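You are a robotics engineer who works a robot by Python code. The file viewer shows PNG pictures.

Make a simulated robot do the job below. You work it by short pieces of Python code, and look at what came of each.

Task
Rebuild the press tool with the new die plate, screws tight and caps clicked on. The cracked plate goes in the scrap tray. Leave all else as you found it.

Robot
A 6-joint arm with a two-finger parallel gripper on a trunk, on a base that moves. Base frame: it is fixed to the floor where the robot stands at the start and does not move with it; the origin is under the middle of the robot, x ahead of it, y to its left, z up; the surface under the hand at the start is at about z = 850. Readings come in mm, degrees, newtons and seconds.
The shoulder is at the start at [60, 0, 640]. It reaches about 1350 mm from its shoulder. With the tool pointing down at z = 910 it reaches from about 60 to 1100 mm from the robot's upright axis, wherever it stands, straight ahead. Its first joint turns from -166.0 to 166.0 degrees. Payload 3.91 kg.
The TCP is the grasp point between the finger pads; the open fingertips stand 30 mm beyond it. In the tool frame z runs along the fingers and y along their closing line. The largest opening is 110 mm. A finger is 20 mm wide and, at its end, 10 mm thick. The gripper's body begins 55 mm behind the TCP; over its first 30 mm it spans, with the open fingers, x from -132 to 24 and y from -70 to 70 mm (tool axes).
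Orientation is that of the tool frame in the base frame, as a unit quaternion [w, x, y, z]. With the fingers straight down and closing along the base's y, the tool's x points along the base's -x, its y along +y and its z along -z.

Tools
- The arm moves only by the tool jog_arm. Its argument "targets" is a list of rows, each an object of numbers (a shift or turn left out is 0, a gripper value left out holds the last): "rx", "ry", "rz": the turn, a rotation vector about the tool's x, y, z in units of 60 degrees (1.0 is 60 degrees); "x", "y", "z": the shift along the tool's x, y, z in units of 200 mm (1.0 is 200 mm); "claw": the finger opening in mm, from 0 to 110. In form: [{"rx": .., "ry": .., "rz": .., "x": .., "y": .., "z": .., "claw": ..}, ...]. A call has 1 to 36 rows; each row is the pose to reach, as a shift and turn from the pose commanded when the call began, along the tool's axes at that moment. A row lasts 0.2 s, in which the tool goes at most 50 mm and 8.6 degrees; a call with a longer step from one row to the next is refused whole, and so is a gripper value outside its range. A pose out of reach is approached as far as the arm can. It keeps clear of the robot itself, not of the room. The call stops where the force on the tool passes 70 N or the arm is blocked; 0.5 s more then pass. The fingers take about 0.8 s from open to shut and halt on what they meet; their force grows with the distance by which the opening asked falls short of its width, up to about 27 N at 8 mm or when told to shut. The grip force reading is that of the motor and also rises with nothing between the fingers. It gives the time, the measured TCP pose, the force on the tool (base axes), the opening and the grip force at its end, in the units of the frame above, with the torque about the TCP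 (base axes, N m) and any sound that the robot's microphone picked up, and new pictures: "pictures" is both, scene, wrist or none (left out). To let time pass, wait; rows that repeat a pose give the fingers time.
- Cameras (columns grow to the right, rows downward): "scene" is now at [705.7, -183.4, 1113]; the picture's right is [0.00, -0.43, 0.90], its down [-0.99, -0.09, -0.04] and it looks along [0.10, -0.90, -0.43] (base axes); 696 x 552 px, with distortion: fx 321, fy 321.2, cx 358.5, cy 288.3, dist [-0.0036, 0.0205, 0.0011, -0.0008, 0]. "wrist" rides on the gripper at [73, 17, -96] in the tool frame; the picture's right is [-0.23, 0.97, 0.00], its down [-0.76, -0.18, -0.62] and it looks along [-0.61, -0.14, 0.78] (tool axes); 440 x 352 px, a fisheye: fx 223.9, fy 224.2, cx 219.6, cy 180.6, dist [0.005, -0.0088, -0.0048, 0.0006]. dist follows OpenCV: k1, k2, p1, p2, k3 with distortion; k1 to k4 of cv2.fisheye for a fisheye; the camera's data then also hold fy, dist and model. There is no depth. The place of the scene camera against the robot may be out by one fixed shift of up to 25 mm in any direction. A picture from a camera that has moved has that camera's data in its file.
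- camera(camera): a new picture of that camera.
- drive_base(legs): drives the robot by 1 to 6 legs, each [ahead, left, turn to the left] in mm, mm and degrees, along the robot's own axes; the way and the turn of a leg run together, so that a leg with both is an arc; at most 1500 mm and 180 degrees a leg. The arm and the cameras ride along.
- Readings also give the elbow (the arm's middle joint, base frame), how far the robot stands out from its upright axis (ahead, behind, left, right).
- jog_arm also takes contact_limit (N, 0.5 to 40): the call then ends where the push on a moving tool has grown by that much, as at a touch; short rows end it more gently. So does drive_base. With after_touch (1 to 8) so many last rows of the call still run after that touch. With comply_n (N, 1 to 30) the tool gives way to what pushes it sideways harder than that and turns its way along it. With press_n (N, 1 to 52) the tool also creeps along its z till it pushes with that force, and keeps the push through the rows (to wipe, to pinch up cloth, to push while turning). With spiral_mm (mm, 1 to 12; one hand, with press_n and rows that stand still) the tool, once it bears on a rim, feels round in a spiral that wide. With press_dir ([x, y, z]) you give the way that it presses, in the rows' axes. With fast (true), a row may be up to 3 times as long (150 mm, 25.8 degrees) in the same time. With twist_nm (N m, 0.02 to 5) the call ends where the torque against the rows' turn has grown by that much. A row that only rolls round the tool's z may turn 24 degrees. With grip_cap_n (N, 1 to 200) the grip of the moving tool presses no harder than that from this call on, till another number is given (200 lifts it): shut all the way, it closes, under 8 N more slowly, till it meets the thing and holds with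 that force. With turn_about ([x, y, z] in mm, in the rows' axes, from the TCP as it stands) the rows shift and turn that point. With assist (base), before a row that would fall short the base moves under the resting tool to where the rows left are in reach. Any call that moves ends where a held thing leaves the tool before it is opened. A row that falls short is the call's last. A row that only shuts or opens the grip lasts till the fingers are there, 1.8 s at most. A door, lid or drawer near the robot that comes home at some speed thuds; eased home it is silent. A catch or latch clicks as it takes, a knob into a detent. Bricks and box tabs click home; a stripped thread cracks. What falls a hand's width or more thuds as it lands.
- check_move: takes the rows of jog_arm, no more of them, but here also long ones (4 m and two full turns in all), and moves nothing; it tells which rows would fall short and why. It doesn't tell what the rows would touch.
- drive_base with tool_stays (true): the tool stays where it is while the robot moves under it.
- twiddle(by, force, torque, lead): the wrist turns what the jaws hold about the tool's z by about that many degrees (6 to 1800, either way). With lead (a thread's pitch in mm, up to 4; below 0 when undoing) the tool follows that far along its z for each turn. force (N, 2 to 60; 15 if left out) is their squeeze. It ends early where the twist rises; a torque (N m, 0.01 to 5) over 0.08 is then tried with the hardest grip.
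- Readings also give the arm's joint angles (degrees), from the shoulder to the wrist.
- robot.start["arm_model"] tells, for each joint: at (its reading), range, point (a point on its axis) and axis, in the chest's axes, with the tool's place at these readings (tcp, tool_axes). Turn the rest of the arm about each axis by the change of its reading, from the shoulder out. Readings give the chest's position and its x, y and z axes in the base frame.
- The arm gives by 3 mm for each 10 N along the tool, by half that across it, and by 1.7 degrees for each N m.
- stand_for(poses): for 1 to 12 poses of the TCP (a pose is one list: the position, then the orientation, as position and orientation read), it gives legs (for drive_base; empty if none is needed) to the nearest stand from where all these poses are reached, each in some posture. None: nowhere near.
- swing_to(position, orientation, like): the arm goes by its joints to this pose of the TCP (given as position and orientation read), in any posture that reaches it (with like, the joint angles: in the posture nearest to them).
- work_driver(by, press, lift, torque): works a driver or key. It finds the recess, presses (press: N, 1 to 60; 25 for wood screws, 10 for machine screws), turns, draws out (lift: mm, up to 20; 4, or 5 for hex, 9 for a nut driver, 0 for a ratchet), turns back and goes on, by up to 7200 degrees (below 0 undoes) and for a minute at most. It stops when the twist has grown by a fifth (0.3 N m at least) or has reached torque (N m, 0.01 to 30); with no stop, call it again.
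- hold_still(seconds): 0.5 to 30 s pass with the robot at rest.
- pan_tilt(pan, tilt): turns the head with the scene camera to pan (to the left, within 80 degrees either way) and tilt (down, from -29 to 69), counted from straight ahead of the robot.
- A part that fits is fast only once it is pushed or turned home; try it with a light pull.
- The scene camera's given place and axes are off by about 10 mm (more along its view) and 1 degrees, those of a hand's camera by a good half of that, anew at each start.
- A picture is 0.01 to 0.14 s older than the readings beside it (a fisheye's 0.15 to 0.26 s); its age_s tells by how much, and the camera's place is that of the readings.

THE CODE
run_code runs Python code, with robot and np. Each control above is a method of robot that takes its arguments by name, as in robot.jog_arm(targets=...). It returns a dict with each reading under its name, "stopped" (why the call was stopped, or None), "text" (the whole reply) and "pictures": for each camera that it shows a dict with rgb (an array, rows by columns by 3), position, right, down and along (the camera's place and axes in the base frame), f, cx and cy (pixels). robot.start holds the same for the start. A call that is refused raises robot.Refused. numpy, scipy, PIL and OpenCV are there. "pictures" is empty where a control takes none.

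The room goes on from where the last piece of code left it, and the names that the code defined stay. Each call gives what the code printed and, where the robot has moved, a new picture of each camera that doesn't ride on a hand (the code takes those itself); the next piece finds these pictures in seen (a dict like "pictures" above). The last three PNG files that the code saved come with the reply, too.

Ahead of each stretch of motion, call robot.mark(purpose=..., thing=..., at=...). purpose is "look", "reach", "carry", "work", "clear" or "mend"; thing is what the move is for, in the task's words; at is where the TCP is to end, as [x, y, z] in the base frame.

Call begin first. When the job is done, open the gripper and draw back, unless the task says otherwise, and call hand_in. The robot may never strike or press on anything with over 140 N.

Request:
begin()

```text
The code runs in /workdir/runs/start0.
time_s: 0.0
position: [582.6, -68.7, 1038.2]
orientation: [-0.001, -0.001, 1.0, -0.001]
ft_force: [-0.1, -0.4, -0.1]
wrist_torque: [0.0, -0.02, -0.02]
opening: 110.0
grasp_force: 0.0
joint angles: [7.5, -6.8, 0.0, 100.6, 0.0, 86.2, -7.5]
elbow: [35.2, 3.1, 1233.9]
robot x, y, heading: [1.0, 1.9, 0.1]
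stands out: [718.0, 305.0, 305.0, 305.0]
chest position: [61.5, -1.6, 640.0]
chest axes: [[1.0, 0.0, -0.0024], [0.0, 1.0, 0.0002], [0.0024, -0.0002, 1.0]]
head pan, tilt: [-64.5, -5.8]
at 0 s; pictures: scene
```

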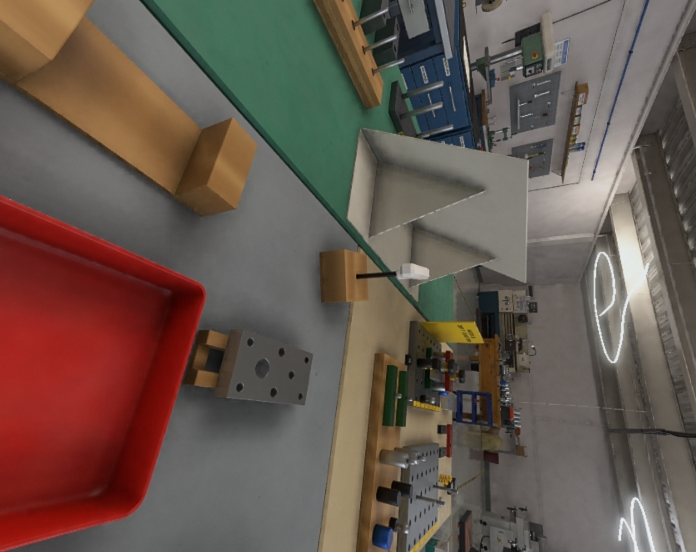

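```python
import pprint
from PIL import Image
s=robot.start
for k,v in s.items():
    if k!='pictures': print(k, v)
for k,v in s['pictures'].items():
    print(k,{a:b for a,b in v.items() if a!='rgb'})
w=robot.camera(camera='wrist')
print(w['text'])
p=w['pictures']['wrist']
print({a:b for a,b in p.items() if a!='rgb'})
Image.fromarray(p['rgb']).resize((1320,1056),Image.LANCZOS).save('w0.png')
im=Image.fromarray(s['pictures']['scene']['rgb']).rotate(90,expand=True); im.resize((im.width*2,im.height*2),Image.LANCZOS).save('s0.png')
```

```text
stopped None
text time_s: 0.0
position: [582.6, -68.7, 1038.2]
orientation: [-0.001, -0.001, 1.0, -0.001]
ft_force: [-0.1, -0.4, -0.1]
wrist_torque: [0.0, -0.02, -0.02]
opening: 110.0
grasp_force: 0.0
joint angles: [7.5, -6.8, 0.0, 100.6, 0.0, 86.2, -7.5]
elbow: [35.2, 3.1, 1233.9]
robot x, y, heading: [1.0, 1.9, 0.1]
stands out: [718.0, 305.0, 305.0, 305.0]
chest position: [61.5, -1.6, 640.0]
chest axes: [[1.0, 0.0, -0.0024], [0.0, 1.0, 0.0002], [0.0024, -0.0002, 1.0]]
head pan, tilt: [-64.5, -5.8]
time_s 0.0
position [582.6, -68.7, 1038.2]
orientation [-0.001, -0.001, 1.0, -0.001]
ft_force [-0.1, -0.4, -0.1]
wrist_torque [0.0, -0.02, -0.02]
opening 110.0
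grasp_force 0.0
joint angles [7.5, -6.8, 0.0, 100.6, 0.0, 86.2, -7.5]
elbow [35.2, 3.1, 1233.9]
robot x, y, heading [1.0, 1.9, 0.1]
stands out [718.0, 305.0, 305.0, 305.0]
chest position [61.5, -1.6, 640.0]
chest axes [[1.0, 0.0, -0.0024], [0.0, 1.0, 0.0002], [0.0024, -0.0002, 1.0]]
head pan, tilt [-64.5, -5.8]
arm_model {'at': [7.53, -6.84, 0.0, 100.56, 0.01, 86.2, -7.53], 'range': [[-164.0, 164.0], [-84.0, 118.0], [0.0, 0.0], [2.0, 147.0], [-164.0, 164.0], [-115.0, 115.0], [-172.0, 172.0]], 'point': [[-1.2, 0.1, -149.3], [-1.6, 0.1, 0.7], [-23.0, 2.9, 177.2], [-27.5, 3.5, 594.7], [148.6, -19.8, 629.9], [516.7, -68.4, 606.7], [517.0, -68.5, 536.7]], 'axis': [[0.0024, -0.0002, -1.0], [0.131, 0.9914, 0.0001], [0.0, 0.0, 0.0], [0.131, 0.9914, 0.0001], [0.9894, -0.1308, -0.0624], [0.131, 0.9914, 0.0002], [0.0039, -0.0003, -1.0]], 'slides': [False, False, False, False, False, False, False], 'tcp': [517.5, -68.5, 401.7], 'tool_axes': [[-1.0, 0.0, -0.0039], [0.0, 1.0, -0.0003], [0.0039, -0.0003, -1.0]]}
scene {'position': array([ 705.7, -183.4, 1113. ]), 'right': array([ 9.000e-04, -4.307e-01,  9.025e-01]), 'down': array([-0.995 , -0.0908, -0.0423]), 'along': array([ 0.1002, -0.8979, -0.4286]), 'f': 321.0, 'cx': 358.5, 'cy': 288.3, 'fy': 321.2, 'dist': array([-0.0036,  0.0205,  0.0011, -0.0008,  0.    ]), 'model': 'radial', 'age_s': 0.033}
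wrist {'position': array([ 511. ,  -51.3, 1133.9]), 'right': array([0.2275, 0.9738, 0.0017]), 'down': array([ 0.7627, -0.1792,  0.6214]), 'along': array([ 0.6054, -0.1401, -0.7835]), 'f': 223.9, 'cx': 219.6, 'cy': 180.6, 'fy': 224.2, 'dist': array([ 0.005 , -0.0088, -0.0048,  0.0006]), 'model': 'fisheye', 'age_s': 0.23}
taken
{'position': array([ 511. ,  -51.3, 1133.9]), 'right': array([0.2275, 0.9738, 0.0017]), 'down': array([ 0.7627, -0.1792,  0.6214]), 'along': array([ 0.6054, -0.1401, -0.7835]), 'f': 223.9, 'cx': 219.6, 'cy': 180.6, 'fy': 224.2, 'dist': array([ 0.005 , -0.0088, -0.0048,  0.0006]), 'model': 'fisheye', 'age_s': 0.23}
at 0 s; pictures: w0.png, s0.png
```

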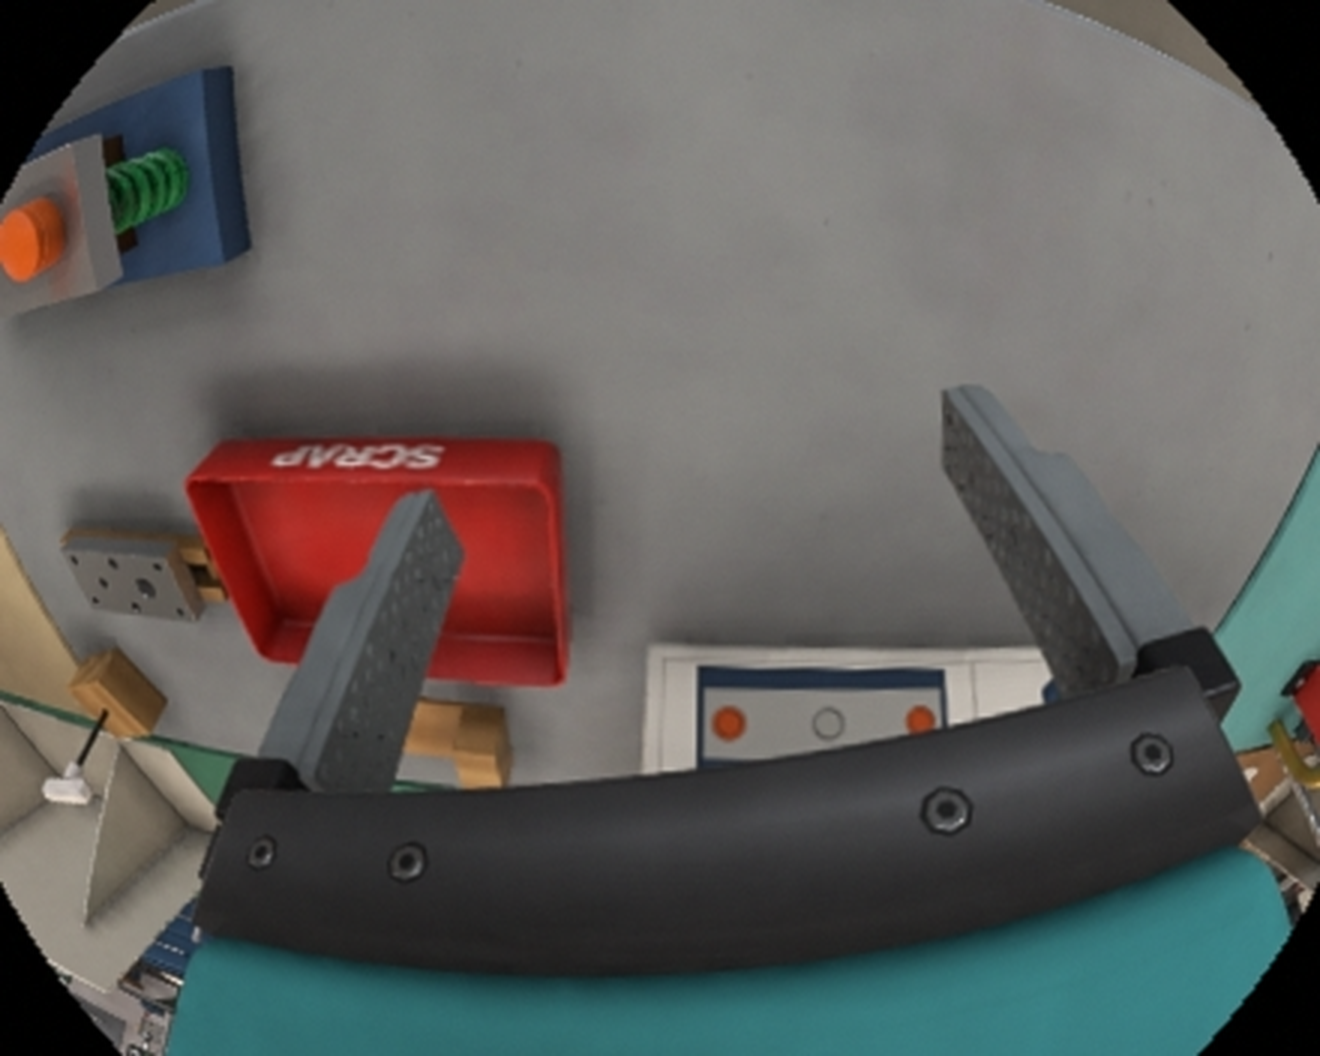

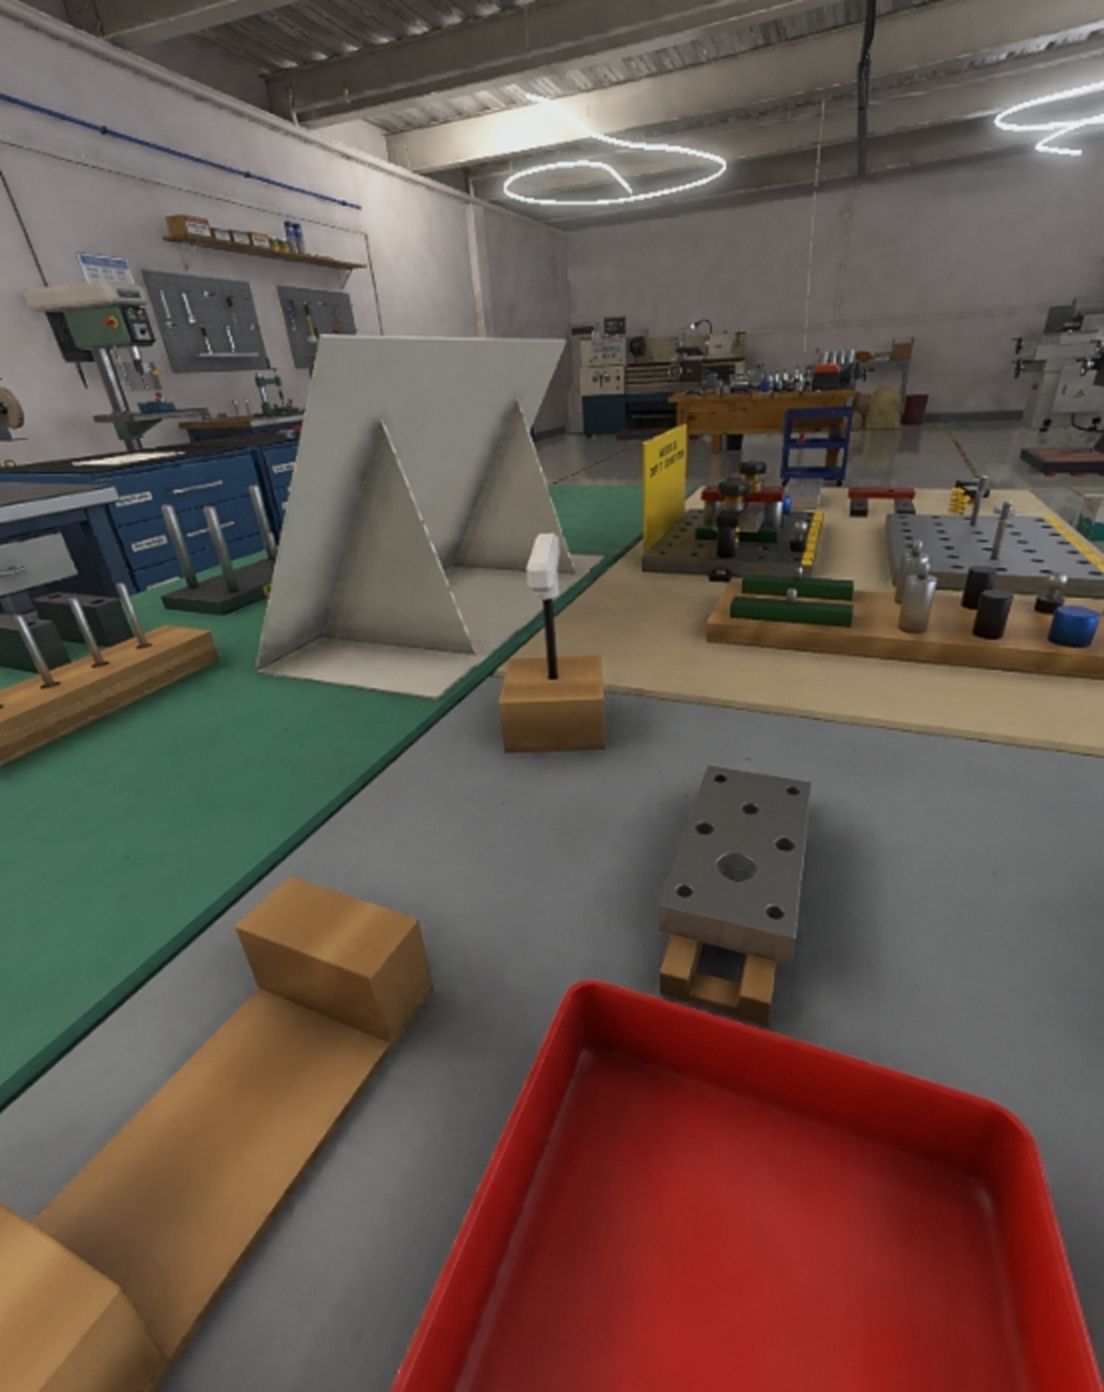

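```python
import cv2, json
from scipy.spatial.transform import Rotation as Rot
PICS={}
def keep(name,p): PICS[name]=p; return p
keep('s0',s['pictures']['scene']); keep('w0',p)
def save(p,name,scale=2,box=None,rot=0):
    im=Image.fromarray(p['rgb'])
    if box: im=im.crop(box)
    im=im.resize((int(im.width*scale),int(im.height*scale)),Image.BICUBIC)
    if rot: im=im.rotate(rot,expand=True)
    im.save(name)
def show(r):
    for k in ['stopped','time_s','position','orientation','ft_force','wrist_torque','opening','grasp_force','joint angles']:
        if k in r: print(k, r[k], end='; ')
    print()
robot.mark(purpose='look',thing='press tool',at=[582.6,-68.7,1038.2])
r=robot.pan_tilt(pan=-30,tilt=35)
print(r['text'])
p=keep('s1',r['pictures']['scene']); print({a:b for a,b in p.items() if a!='rgb'})
save(p,'s1.png')
```

```text
time_s: 1.4
position: [582.7, -68.9, 1038.1]
orientation: [-0.001, -0.001, 1.0, -0.001]
ft_force: [0.1, 0.7, 0.8]
wrist_torque: [0.0, 0.02, 0.01]
opening: 110.0
grasp_force: 0.1
joint angles: [7.6, -6.8, 0.0, 100.5, 0.0, 86.2, -7.6]
elbow: [38.5, 3.7, 1233.9]
robot x, y, heading: [1.0, 1.9, 0.1]
stands out: [692.0, 305.0, 305.0, 305.0]
chest position: [61.5, -1.6, 640.0]
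chest axes: [[1.0, 0.0, -0.0024], [0.0, 1.0, 0.0002], [0.0024, -0.0002, 1.0]]
head pan, tilt: [-32.9, 31.5]
cut short: leg 1
{'position': array([ 621.2, -136.6, 1063.5]), 'right': array([ 0.0011, -0.8393,  0.5436]), 'down': array([-0.852 ,  0.2838,  0.4399]), 'along': array([-0.5235, -0.4637, -0.7148]), 'f': 321.0, 'cx': 358.5, 'cy': 288.3, 'fy': 321.2, 'dist': array([-0.0036,  0.0205,  0.0011, -0.0008,  0.    ]), 'model': 'radial', 'age_s': 0.031}
at 1 s; pictures: scene, s1.png
```

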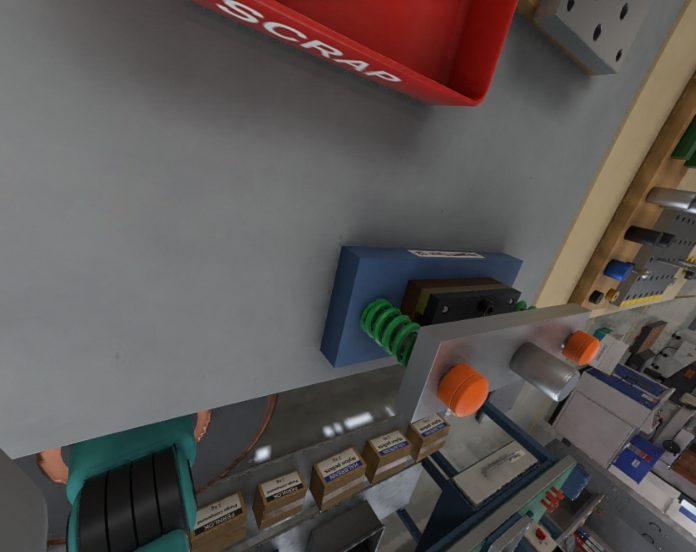

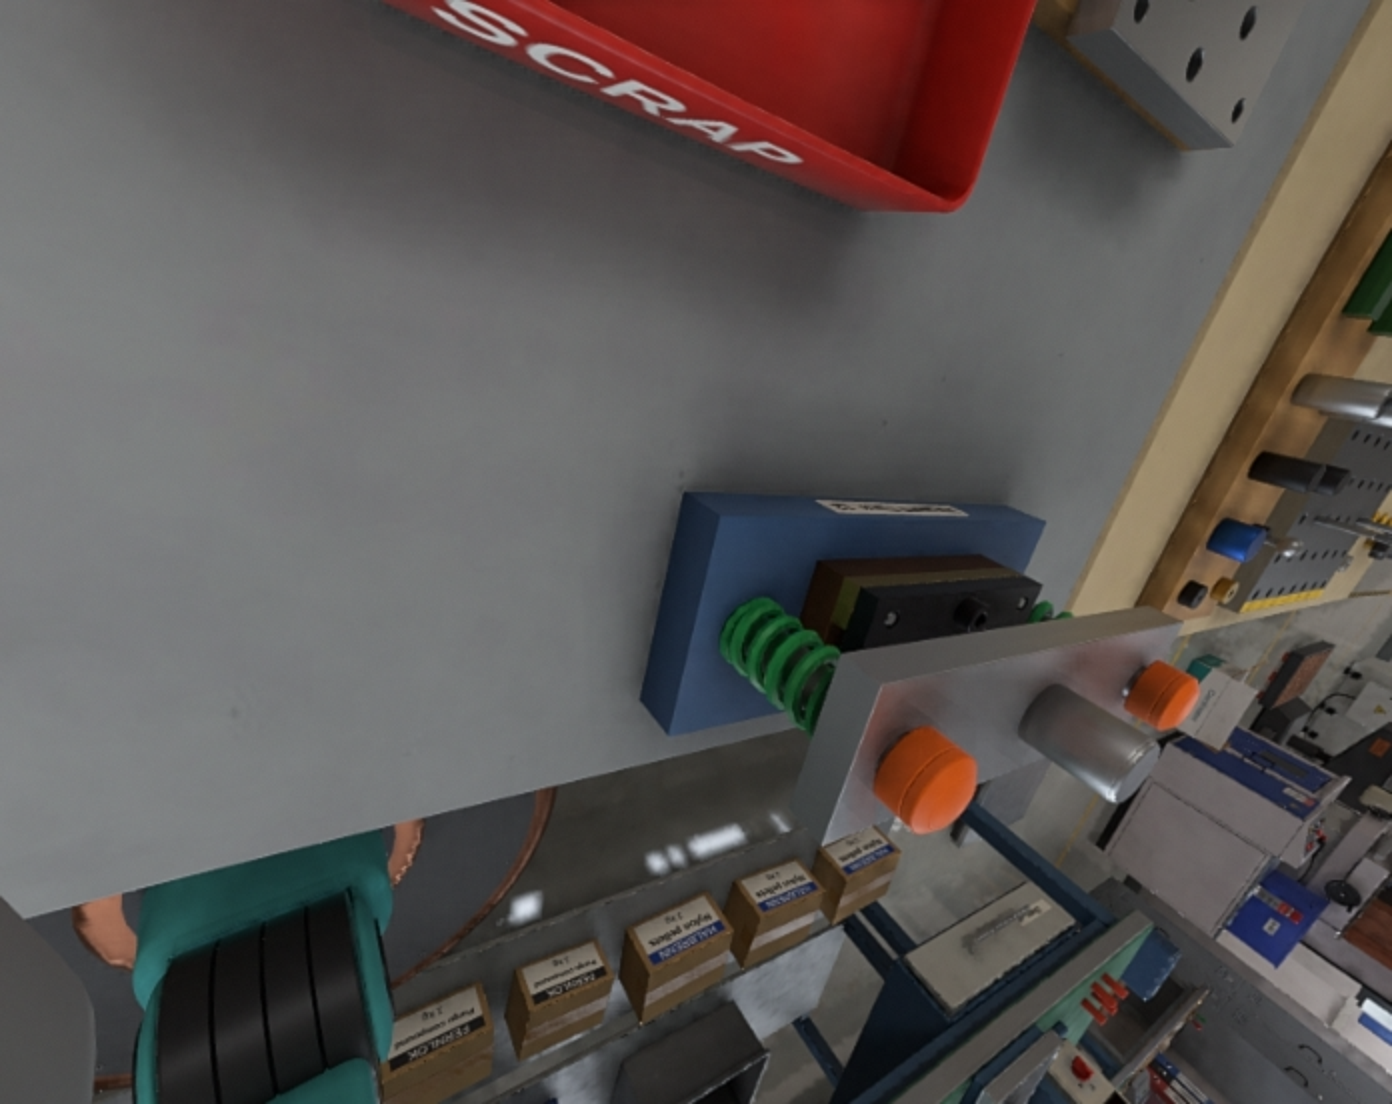

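```python
w=robot.camera(camera='wrist'); p=keep('w1',w['pictures']['wrist']); save(p,'w1.png',3)
print(r['stopped'], {k:v for k,v in r.items() if k not in('pictures','text')})
a=PICS['s0'];b=PICS['s1']
A=np.c_[a['along']-b['along'],a['down']-b['down'],a['right']-b['right']]
print(np.linalg.svd(A)[1])
x=np.linalg.lstsq(A[:,:2],a['position']-b['position'],rcond=None);print(x)
print(a['position']-x[0][0]*a['along']-x[0][1]*a['down'])
print([m for m in dir(robot) if not m.startswith('_')])
```

```text
None {'stopped': None, 'time_s': 1.4, 'position': [582.7, -68.9, 1038.1], 'orientation': [-0.001, -0.001, 1.0, -0.001], 'ft_force': [0.1, 0.7, 0.8], 'wrist_torque': [0.0, 0.02, 0.01], 'opening': 110.0, 'grasp_force': 0.1, 'joint angles': [7.6, -6.8, 0.0, 100.5, 0.0, 86.2, -7.6], 'elbow': [38.5, 3.7, 1233.9], 'robot x, y, heading': [1.0, 1.9, 0.1], 'stands out': [692.0, 305.0, 305.0, 305.0], 'chest position': [61.5, -1.6, 640.0], 'chest axes': [[1.0, 0.0, -0.0024], [0.0, 1.0, 0.0002], [0.0024, -0.0002, 1.0]], 'head pan, tilt': [-32.9, 31.5], 'cut short': 'leg 1'}
[8.21161888e-01 8.21090209e-01 5.52271965e-05]
(array([129.71729578, -25.55034846]), array([0.00867706]), np.int32(2), array([0.82113828, 0.61519484]))
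[ 667.27973024  -69.24681176 1167.51605323]
['Refused', 'start']
at 1 s; pictures: w1.png
```

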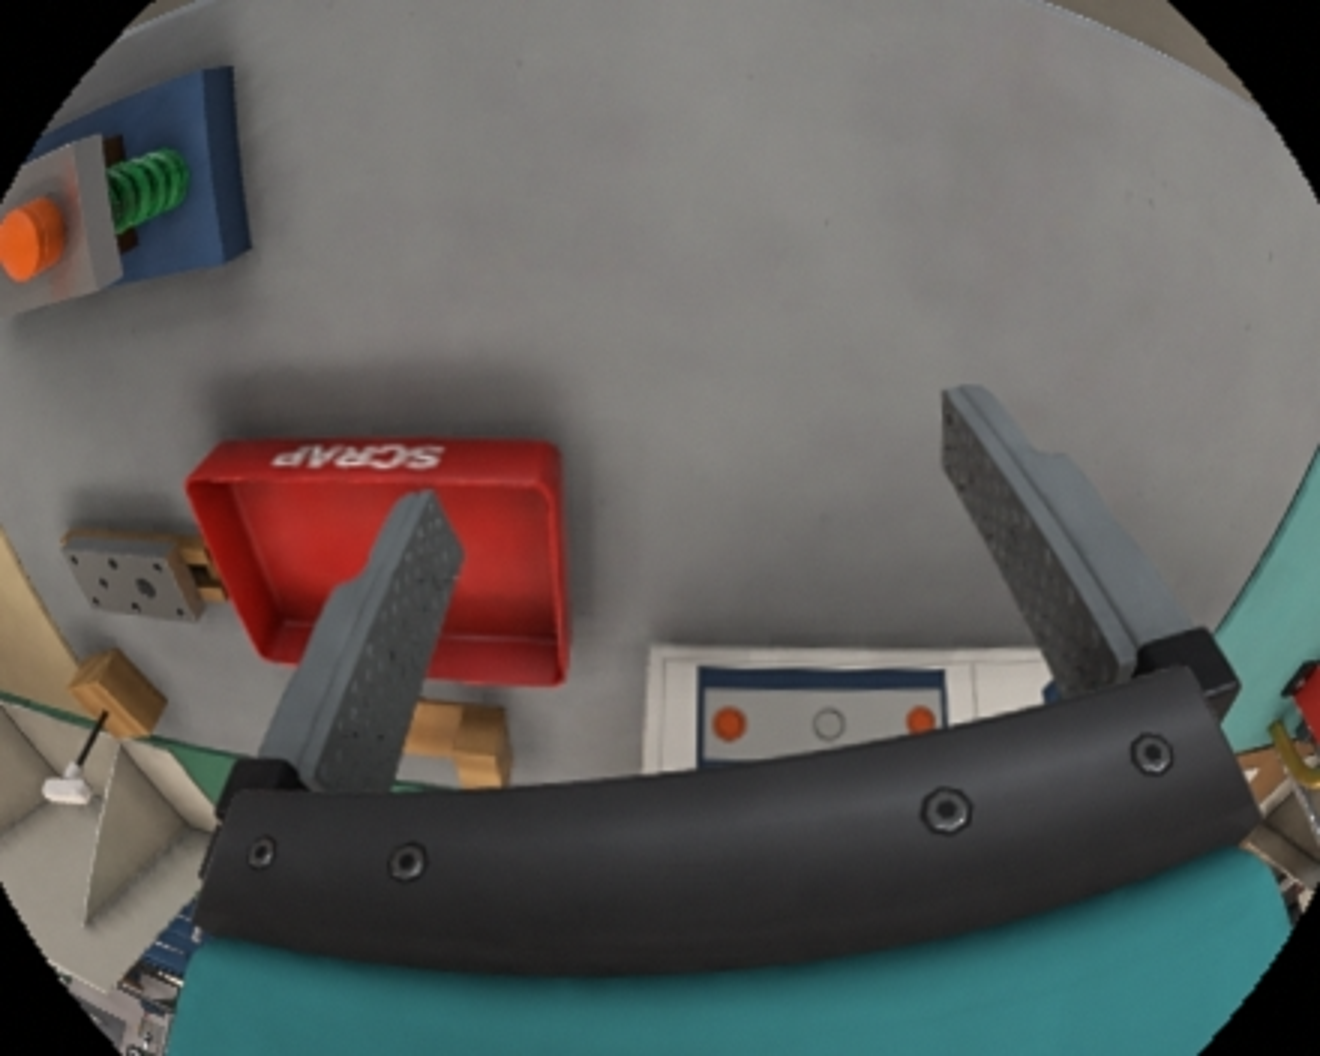

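```python
def Kof(p): return np.array([[p['f'],0,p['cx']],[0,p['fy'],p['cy']],[0,0,1.]])
def Rof(p):
    M=np.c_[p['right'],p['down'],p['along']]; u,_,vt=np.linalg.svd(M); return u@vt
def ray(p,uv):
    uv=np.array(uv,float).reshape(-1,1,2)
    if p['model']=='fisheye':
        x=(uv[:,0,0]-p['cx'])/p['f']; y=(uv[:,0,1]-p['cy'])/p['fy']; td=np.hypot(x,y)+1e-12; t=td.copy(); k=p['dist']
        for _ in range(20): t=td/(1+k[0]*t**2+k[1]*t**4+k[2]*t**6+k[3]*t**8)
        d=np.c_[np.sin(t)*x/td,np.sin(t)*y/td,np.cos(t)]
    else:
        n=cv2.undistortPointsIter(uv,Kof(p),np.array(p['dist']),None,None,(cv2.TERM_CRITERIA_COUNT|cv2.TERM_CRITERIA_EPS,50,1e-10)).reshape(-1,2)
        d=np.c_[n,np.ones(len(n))]; d/=np.linalg.norm(d,axis=1)[:,None]
    return d@Rof(p).T
def proj(p,P):
    P=np.array(P,float).reshape(-1,3); c=(P-p['position'])@Rof(p)
    k=p['dist']
    if p['model']=='fisheye':
        rr=np.hypot(c[:,0],c[:,1])+1e-12; t=np.arctan2(rr,c[:,2]); td=t*(1+k[0]*t**2+k[1]*t**4+k[2]*t**6+k[3]*t**8)
        return np.c_[p['f']*td*c[:,0]/rr+p['cx'],p['fy']*td*c[:,1]/rr+p['cy']]
    z=np.where(c[:,2]>1e-3,c[:,2],1e-3); x=c[:,0]/z;y=c[:,1]/z;r2=x*x+y*y
    rad=1+k[0]*r2+k[1]*r2**2+k[4]*r2**3
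    xd=x*rad+2*k[2]*x*y+k[3]*(r2+2*x*x); yd=y*rad+k[2]*(r2+2*y*y)+2*k[3]*x*y
    return np.c_[p['f']*xd+p['cx'],p['fy']*yd+p['cy']]
def onz(p,uv,z):
    d=ray(p,uv); t=(z-p['position'][2])/d[:,2]; return p['position']+d*t[:,None]
def tri(obs):
    A=np.zeros((3,3));b=np.zeros(3)
    for p,uv in obs:
        d=ray(p,uv)[0];M=np.eye(3)-np.outer(d,d);A+=M;b+=M@p['position']
    X=np.linalg.solve(A,b)
    return X,[np.round(proj(p,X)[0]-uv,1) for p,uv in obs]
def ortho(p,z,x0,x1,y0,y1,res=0.5):
    # top view: up=+x, left=+y
    xs=np.arange(x1,x0,-res);ys=np.arange(y1,y0,-res);X,Y=np.meshgrid(xs,ys,indexing='ij')
    uv=proj(p,np.c_[X.ravel(),Y.ravel(),np.full(X.size,z)]).astype(np.float32)
    return cv2.remap(p['rgb'],uv[:,0].reshape(X.shape),uv[:,1].reshape(X.shape),cv2.INTER_CUBIC)
np.set_printoptions(precision=2,suppress=True,linewidth=150)
print(onz(PICS['w0'],np.array([[650,647],[1040,650],[828,722],[510,710],[130,575],[115,700],[235,68],[250,250]])/3,850))
r=robot.pan_tilt(pan=20,tilt=-15)
print(r['text'])
p=keep('s2',r['pictures']['scene']); print({a:b for a,b in p.items() if a!='rgb'})
save(p,'s2.png')
```

```text
[[ 810.29 -126.35  850.  ]
 [ 889.07  141.32  850.  ]
 [ 921.12  -20.3   850.  ]
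 [ 853.57 -238.58  850.  ]
 [ 672.56 -482.16  850.  ]
 [ 799.32 -653.25  850.  ]
 [ 431.03 -222.31  850.  ]
 [ 516.78 -248.93  850.  ]]
time_s: 3.0
position: [582.7, -68.9, 1038.1]
orientation: [-0.001, -0.001, 1.0, -0.001]
ft_force: [0.9, 0.5, -0.3]
wrist_torque: [-0.01, 0.01, 0.02]
opening: 110.0
grasp_force: 0.0
joint angles: [7.6, -6.8, 0.0, 100.5, 0.0, 86.2, -7.6]
elbow: [38.5, 3.7, 1233.9]
robot x, y, heading: [1.0, 1.9, 0.1]
stands out: [730.0, 305.0, 305.0, 305.0]
chest position: [61.5, -1.6, 640.0]
chest axes: [[1.0, 0.0, -0.0024], [0.0, 1.0, 0.0002], [0.0024, -0.0002, 1.0]]
head pan, tilt: [20.1, -14.9]
{'position': array([ 725.4,  -28.2, 1055.4]), 'right': array([-0.  , -0.94, -0.34]), 'down': array([-0.97,  0.09, -0.24]), 'along': array([ 0.26,  0.33, -0.91]), 'f': 321.0, 'cx': 358.5, 'cy': 288.3, 'fy': 321.2, 'dist': array([-0.  ,  0.02,  0.  , -0.  ,  0.  ]), 'model': 'radial', 'age_s': 0.052}
at 3 s; pictures: scene, s2.png
```

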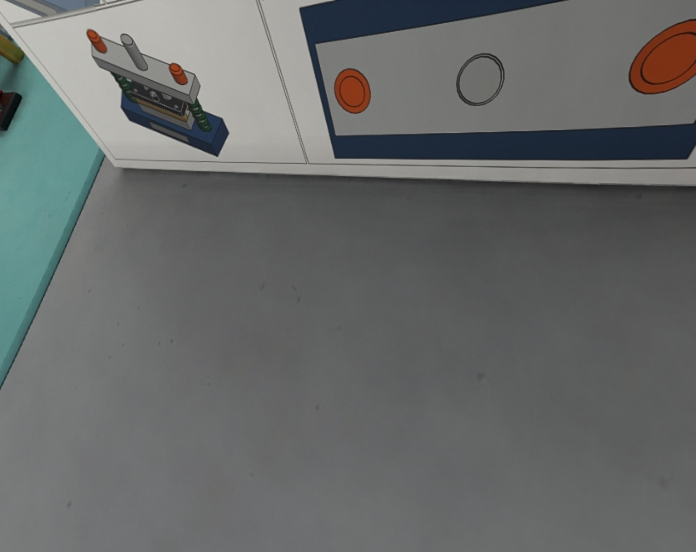

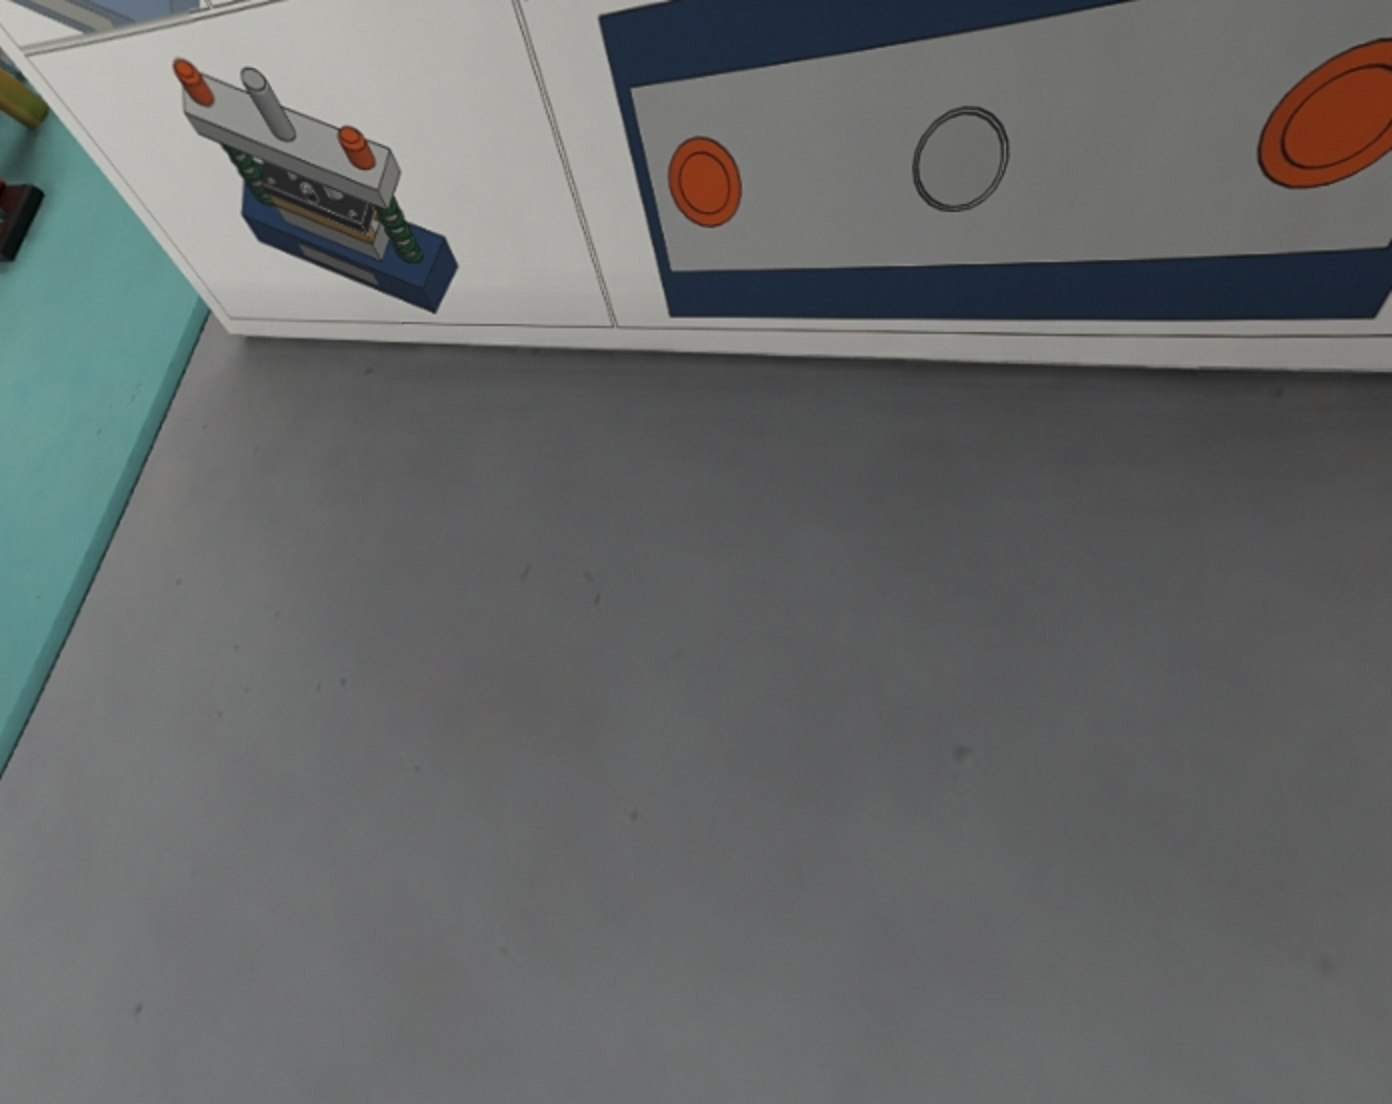

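```python
r=robot.pan_tilt(pan=40,tilt=-29)
print(r['text'])
p=keep('s3',r['pictures']['scene']); print({a:b for a,b in p.items() if a!='rgb'})
save(p,'s3.png')
```

```text
time_s: 4.3
position: [582.7, -68.9, 1038.1]
orientation: [-0.001, -0.001, 1.0, -0.001]
ft_force: [0.1, 0.2, -0.3]
wrist_torque: [0.02, -0.01, -0.01]
opening: 110.0
grasp_force: 0.2
joint angles: [7.6, -6.8, 0.0, 100.5, 0.0, 86.2, -7.6]
elbow: [38.5, 3.7, 1233.9]
robot x, y, heading: [1.0, 1.9, 0.1]
stands out: [746.0, 305.0, 305.0, 305.0]
chest position: [61.5, -1.6, 640.0]
chest axes: [[1.0, 0.0, -0.0024], [0.0, 1.0, 0.0002], [0.0024, -0.0002, 1.0]]
head pan, tilt: [40.0, -28.7]
{'position': array([ 752.2,   -3.5, 1089.1]), 'right': array([-0.  , -0.77, -0.64]), 'down': array([-0.88,  0.31, -0.37]), 'along': array([ 0.48,  0.56, -0.67]), 'f': 321.0, 'cx': 358.5, 'cy': 288.3, 'fy': 321.2, 'dist': array([-0.  ,  0.02,  0.  , -0.  ,  0.  ]), 'model': 'radial', 'age_s': 0.049}
at 4 s; pictures: scene, s3.png
```

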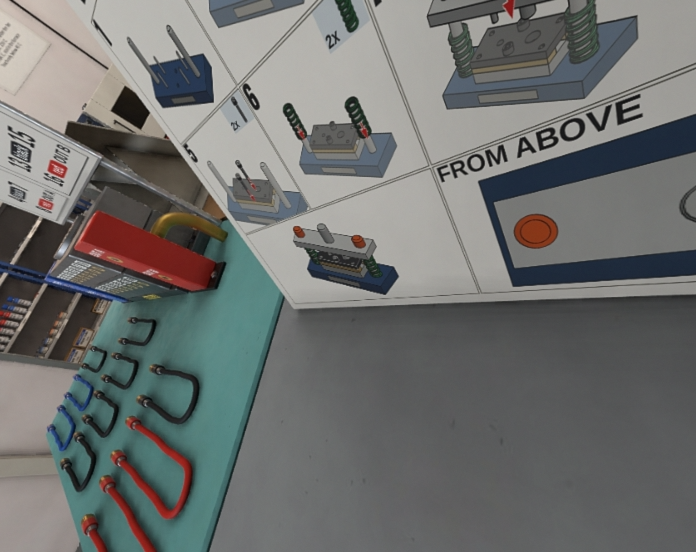

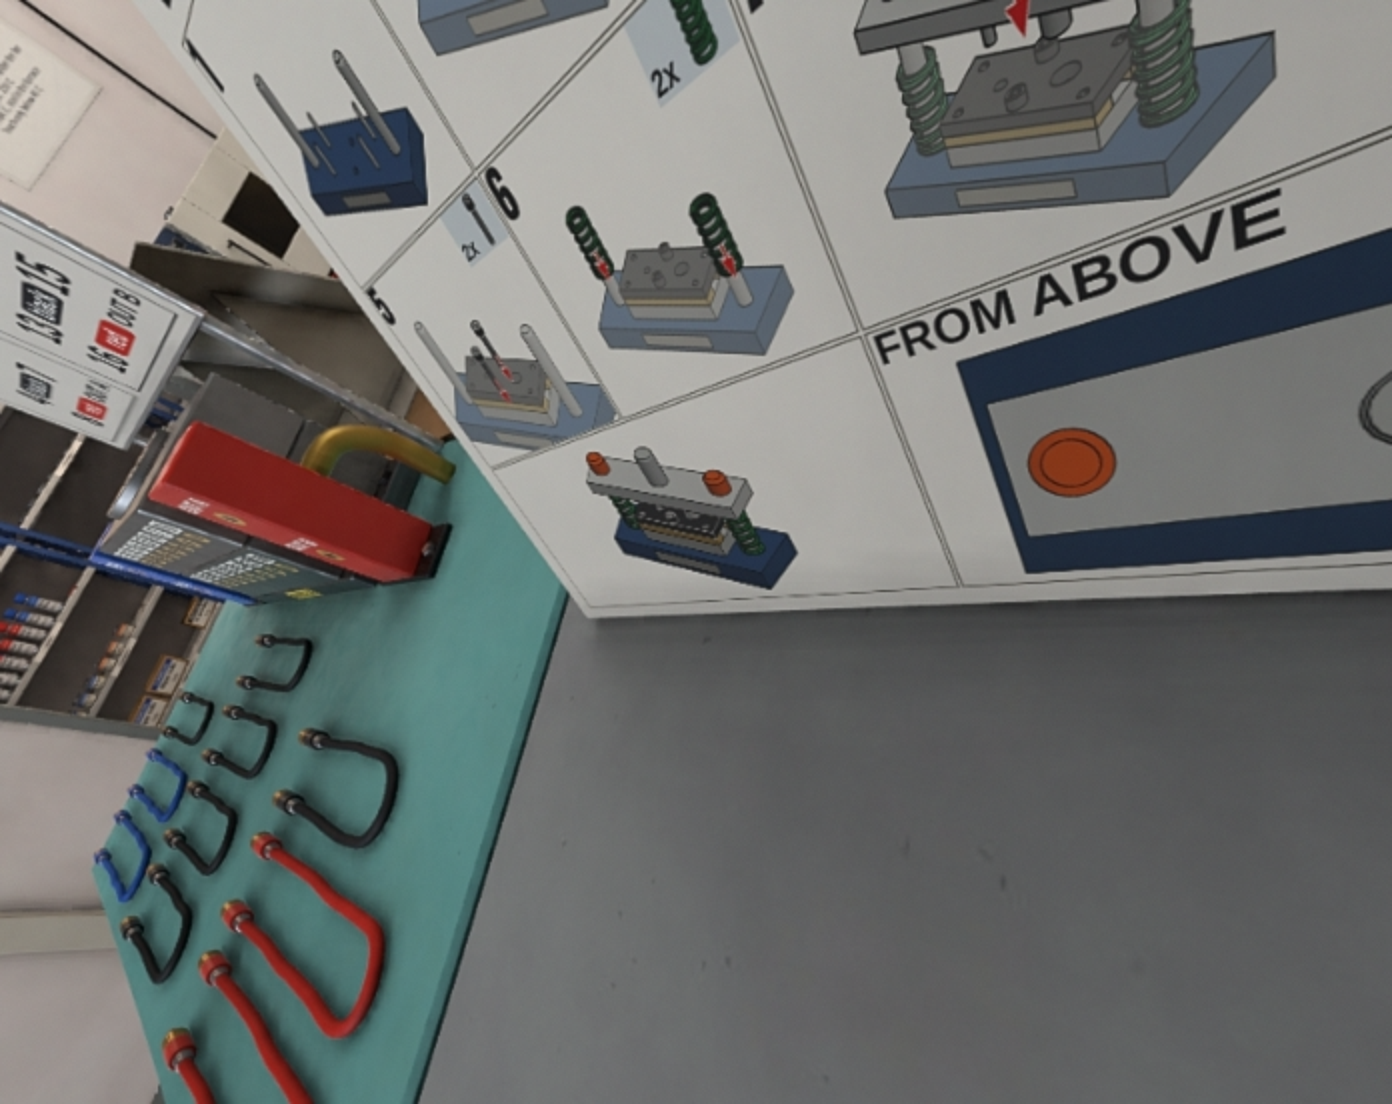

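```python
P=PICS
for o in [[(P['s2'],(115,167)),(P['s3'],(293,308.5))],
          [(P['s2'],(352.5,91)),(P['s3'],(536,231)),(P['w0'],(920/3,720/3))],
          [(P['s2'],(480.5,79.5)),(P['w0'],(828/3,722/3))],
          [(P['s2'],(300,8)),(P['s3'],(479,181))],
          [(P['s2'],(335,158)),(P['s3'],(513,286)),(P['w0'],(945/3,670/3))],
          [(P['s2'],(12,27)),(P['s3'],(246,234))],
          [(P['s1'],(343,246)),(P['w0'],(249/3,251/3))],
          [(P['s1'],(321,350)),(P['w0'],(233/3,67/3))],
          [(P['s1'],(468,394)),(P['w0'],(20/3,246/3))],
          [(P['s0'],(262,368)),(P['w0'],(147/3,587/3))],
          [(P['s0'],(238,387)),(P['s1'],(570,6)),(P['w0'],(157/3,566/3))],
          [(P['s0'],(300,397)),(P['s1'],(619,55)),(P['w0'],(74/3,560/3))],
          ]:
    print(tri(o))
```

```text
(array([884.47, 228.65, 912.11]), [array([ 0.6, -0.6]), array([-0.4,  0.6])])
(array([870.46,  23.02, 910.68]), [array([ 8.6, 22.7]), array([-19.9,   6.6]), array([-3.8,  6.8])])
(array([889.78, -33.45, 880.71]), [array([-17.4,  19.3]), array([-4.6,  4.5])])
(array([858.36,  21.75, 978.83]), [array([ 2.6, -4.5]), array([-2.2,  3.6])])
(array([858.38,  47.99, 879.6 ]), [array([ 7. , 13.7]), array([-16.5,   1.4]), array([-3.3,  4.2])])
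(array([923.89, 211.8 , 983.  ]), [array([ 1.4, -1.5]), array([-0.8,  1.2])])
(array([ 516.11, -251.54,  855.16]), [array([-5.6, -1. ]), array([-3.,  1.])])
(array([ 433.88, -217.32,  870.28]), [array([-6.5, -1. ]), array([-4.2,  1.2])])
(array([ 471.  , -252.78,  985.56]), [array([-15.8,  -2. ]), array([-6.4,  6.1])])
(array([ 662.28, -422.9 ,  890.43]), [array([-6.2, -1.5]), array([-2.6,  1.2])])
(array([ 653.71, -385.99,  904.99]), [array([-1.1, -3.1]), array([-22.7,  24.4]), array([-1.3,  7.2])])
(array([ 631.08, -461.71,  909.27]), [array([-4. , -3.2]), array([-20.3,  19.2]), array([-1.9,  7.4])])
at 4 s; pictures: none, as the robot has not moved
```

```python
from scipy.spatial.transform import Slerp
ST={'r':r}
def Rq(q): return Rot.from_quat([q[1],q[2],q[3],q[0]]).as_matrix()
def Ry(psi): return Rot.from_euler('z',psi,degrees=True).as_matrix()@np.diag([-1.,1,-1])
def cur(): return np.array(ST['r']['position'],float),Rq(ST['r']['orientation'])
def yaw_of(R): return np.degrees(np.arctan2(-R[1,0],-R[0,0]))
def upd(r):
    ST['r']=r; return r
def mkrow(p0,R0,p,R,claw=None):
    d=R0.T@(np.array(p)-p0)/200; w=np.degrees(Rot.from_matrix(R0.T@R).as_rotvec())/60
    row=dict(x=float(d[0]),y=float(d[1]),z=float(d[2]),rx=float(w[0]),ry=float(w[1]),rz=float(w[2]))
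    if claw is not None: row['claw']=float(claw)
    return row
def plan(wps,step=40,astep=7.5,rad=25,claw=None,claw_from=0.0,ease=True):
    """wps: list of (pos, R or yaw or None). Rounded corners, eased ends."""
    p0,R0=cur(); Ps=[p0];Rs=[R0]
    for p,R in wps:
        Ps.append(np.array(p,float)); Rs.append(Rs[-1] if R is None else (Ry(R) if np.isscalar(R) else R))
    n=len(Ps); sl=Slerp(np.arange(n),Rot.from_matrix(np.array(Rs)))
    L=[np.linalg.norm(Ps[i+1]-Ps[i])+1e-9 for i in range(n-1)]
    us=np.linspace(0,n-1,400*(n-1)+1); pts=[]
    for u in us:
        i=min(int(u),n-2); pt=Ps[i]+(u-i)*(Ps[i+1]-Ps[i]); k=int(round(u))
        if 0<k<n-1:
            rr=min(rad,0.45*L[k-1],0.45*L[k]); sd=(u-k)*(L[k-1] if u<k else L[k])
            if abs(sd)<rr and rr>1e-3:
                t=(sd+rr)/(2*rr); a=Ps[k]-rr*(Ps[k]-Ps[k-1])/L[k-1]; b=Ps[k]+rr*(Ps[k+1]-Ps[k])/L[k]
                pt=(1-t)**2*a+2*t*(1-t)*Ps[k]+t*t*b
        pts.append(pt)
    pts=np.array(pts); rs=sl(us)
    da=np.degrees((rs[:-1].inv()*rs[1:]).magnitude()); dp=np.linalg.norm(np.diff(pts,axis=0),axis=1)
    c=np.r_[0,np.cumsum(np.maximum(dp/step,da/astep)+1e-9)]; T=c[-1]
    if ease and T>1.2:
        N=int(np.ceil(T+1.0)); wt=np.ones(N); wt[0]=0.6; wt[-1]=0.4
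    else:
        N=max(1,int(np.ceil(T))); wt=np.ones(N)
    cs=np.cumsum(wt)/wt.sum()*T
    rows=[]
    o0=ST['r']['opening']
    for j,ci in enumerate(cs):
        u=float(np.clip(np.interp(ci,c,us),0,n-1)); pt=np.array([np.interp(u,us,pts[:,k]) for k in range(3)])
        rows.append(mkrow(p0,R0,pt,sl(u).as_matrix(),claw if (claw is not None and j>=claw_from*N) else None))
    return rows
def go(wps,step=40,astep=7.5,rad=25,claw=None,claw_from=0.0,hold=0,ease=True,**kw):
    rows=plan(wps,step,astep,rad,claw,claw_from,ease); rows+= [dict(rows[-1]) for _ in range(hold)]
    r=upd(robot.jog_arm(targets=rows,**kw)); brief(r); return r
STD={'stopped','text','pictures','time_s','position','orientation','ft_force','wrist_torque','opening','grasp_force','joint angles','elbow','robot x, y, heading','stands out','chest position','chest axes','head pan, tilt'}
def brief(r):
    R=Rq(r['orientation'])
    print('t',r['time_s'],'pos',r['position'],'yaw %.1f'%yaw_of(R),'lean',np.round(np.degrees(R[:2,2]),2),'F',r['ft_force'],'T',r['wrist_torque'],'open',r['opening'],'grip',r['grasp_force'],'stop',r['stopped'],{k:v for k,v in r.items() if k not in STD})
def tag(p):
    r=ST['r']; p['tcp'],p['Rt']=cur(); p['head']=list(r['head pan, tilt']); p['open']=r['opening']; return p
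def snap(cam,name,scale=None,box=None,rot=0):
    p=tag(robot.camera(camera=cam)['pictures'][cam]); PICS[name]=p
    if scale: save(p,name+'.png',scale,box,rot)
    return p
def head(pan,tilt,name=None,scale=None,rot=0):
    r=upd(robot.pan_tilt(pan=pan,tilt=tilt)); print('head',r['head pan, tilt'],r.get('cut short'),r['stopped'],r['stands out'])
    if name: return snap('scene',name,scale,None,rot)
for n_,h in [('s0',[-64.5,-5.8]),('w0',[-64.5,-5.8]),('s1',[-32.9,31.5]),('w1',[-32.9,31.5]),('s2',[20.1,-14.9]),('s3',[40,-28.7])]:
    tag(PICS[n_]); PICS[n_]['head']=h
for n_ in ['s0','w0']: PICS[n_]['tcp']=np.array(s['position'])
robot.mark(purpose='look',thing='assembly sheet',at=[490,-170,1060])
go([([490,-170,1060],68)])
head(-80,-29,'s4',2,90)
snap('wrist','w4',3)
```

```text
t 7.7 pos [489.5, -169.5, 1060.4] yaw 68.0 lean [-0.19  0.29] F [-0.4, 0.1, 0.0] T [0.01, 0.04, -0.02] open 110.0 grip 0.0 stop None {"joints allow a turn about the tool's z of": [260.0, -80.0]}
head [-80.0, -28.7] None None [611.0, 305.0, 305.0, 305.0]
at 10 s; pictures: scene, s4.png, w4.png
```

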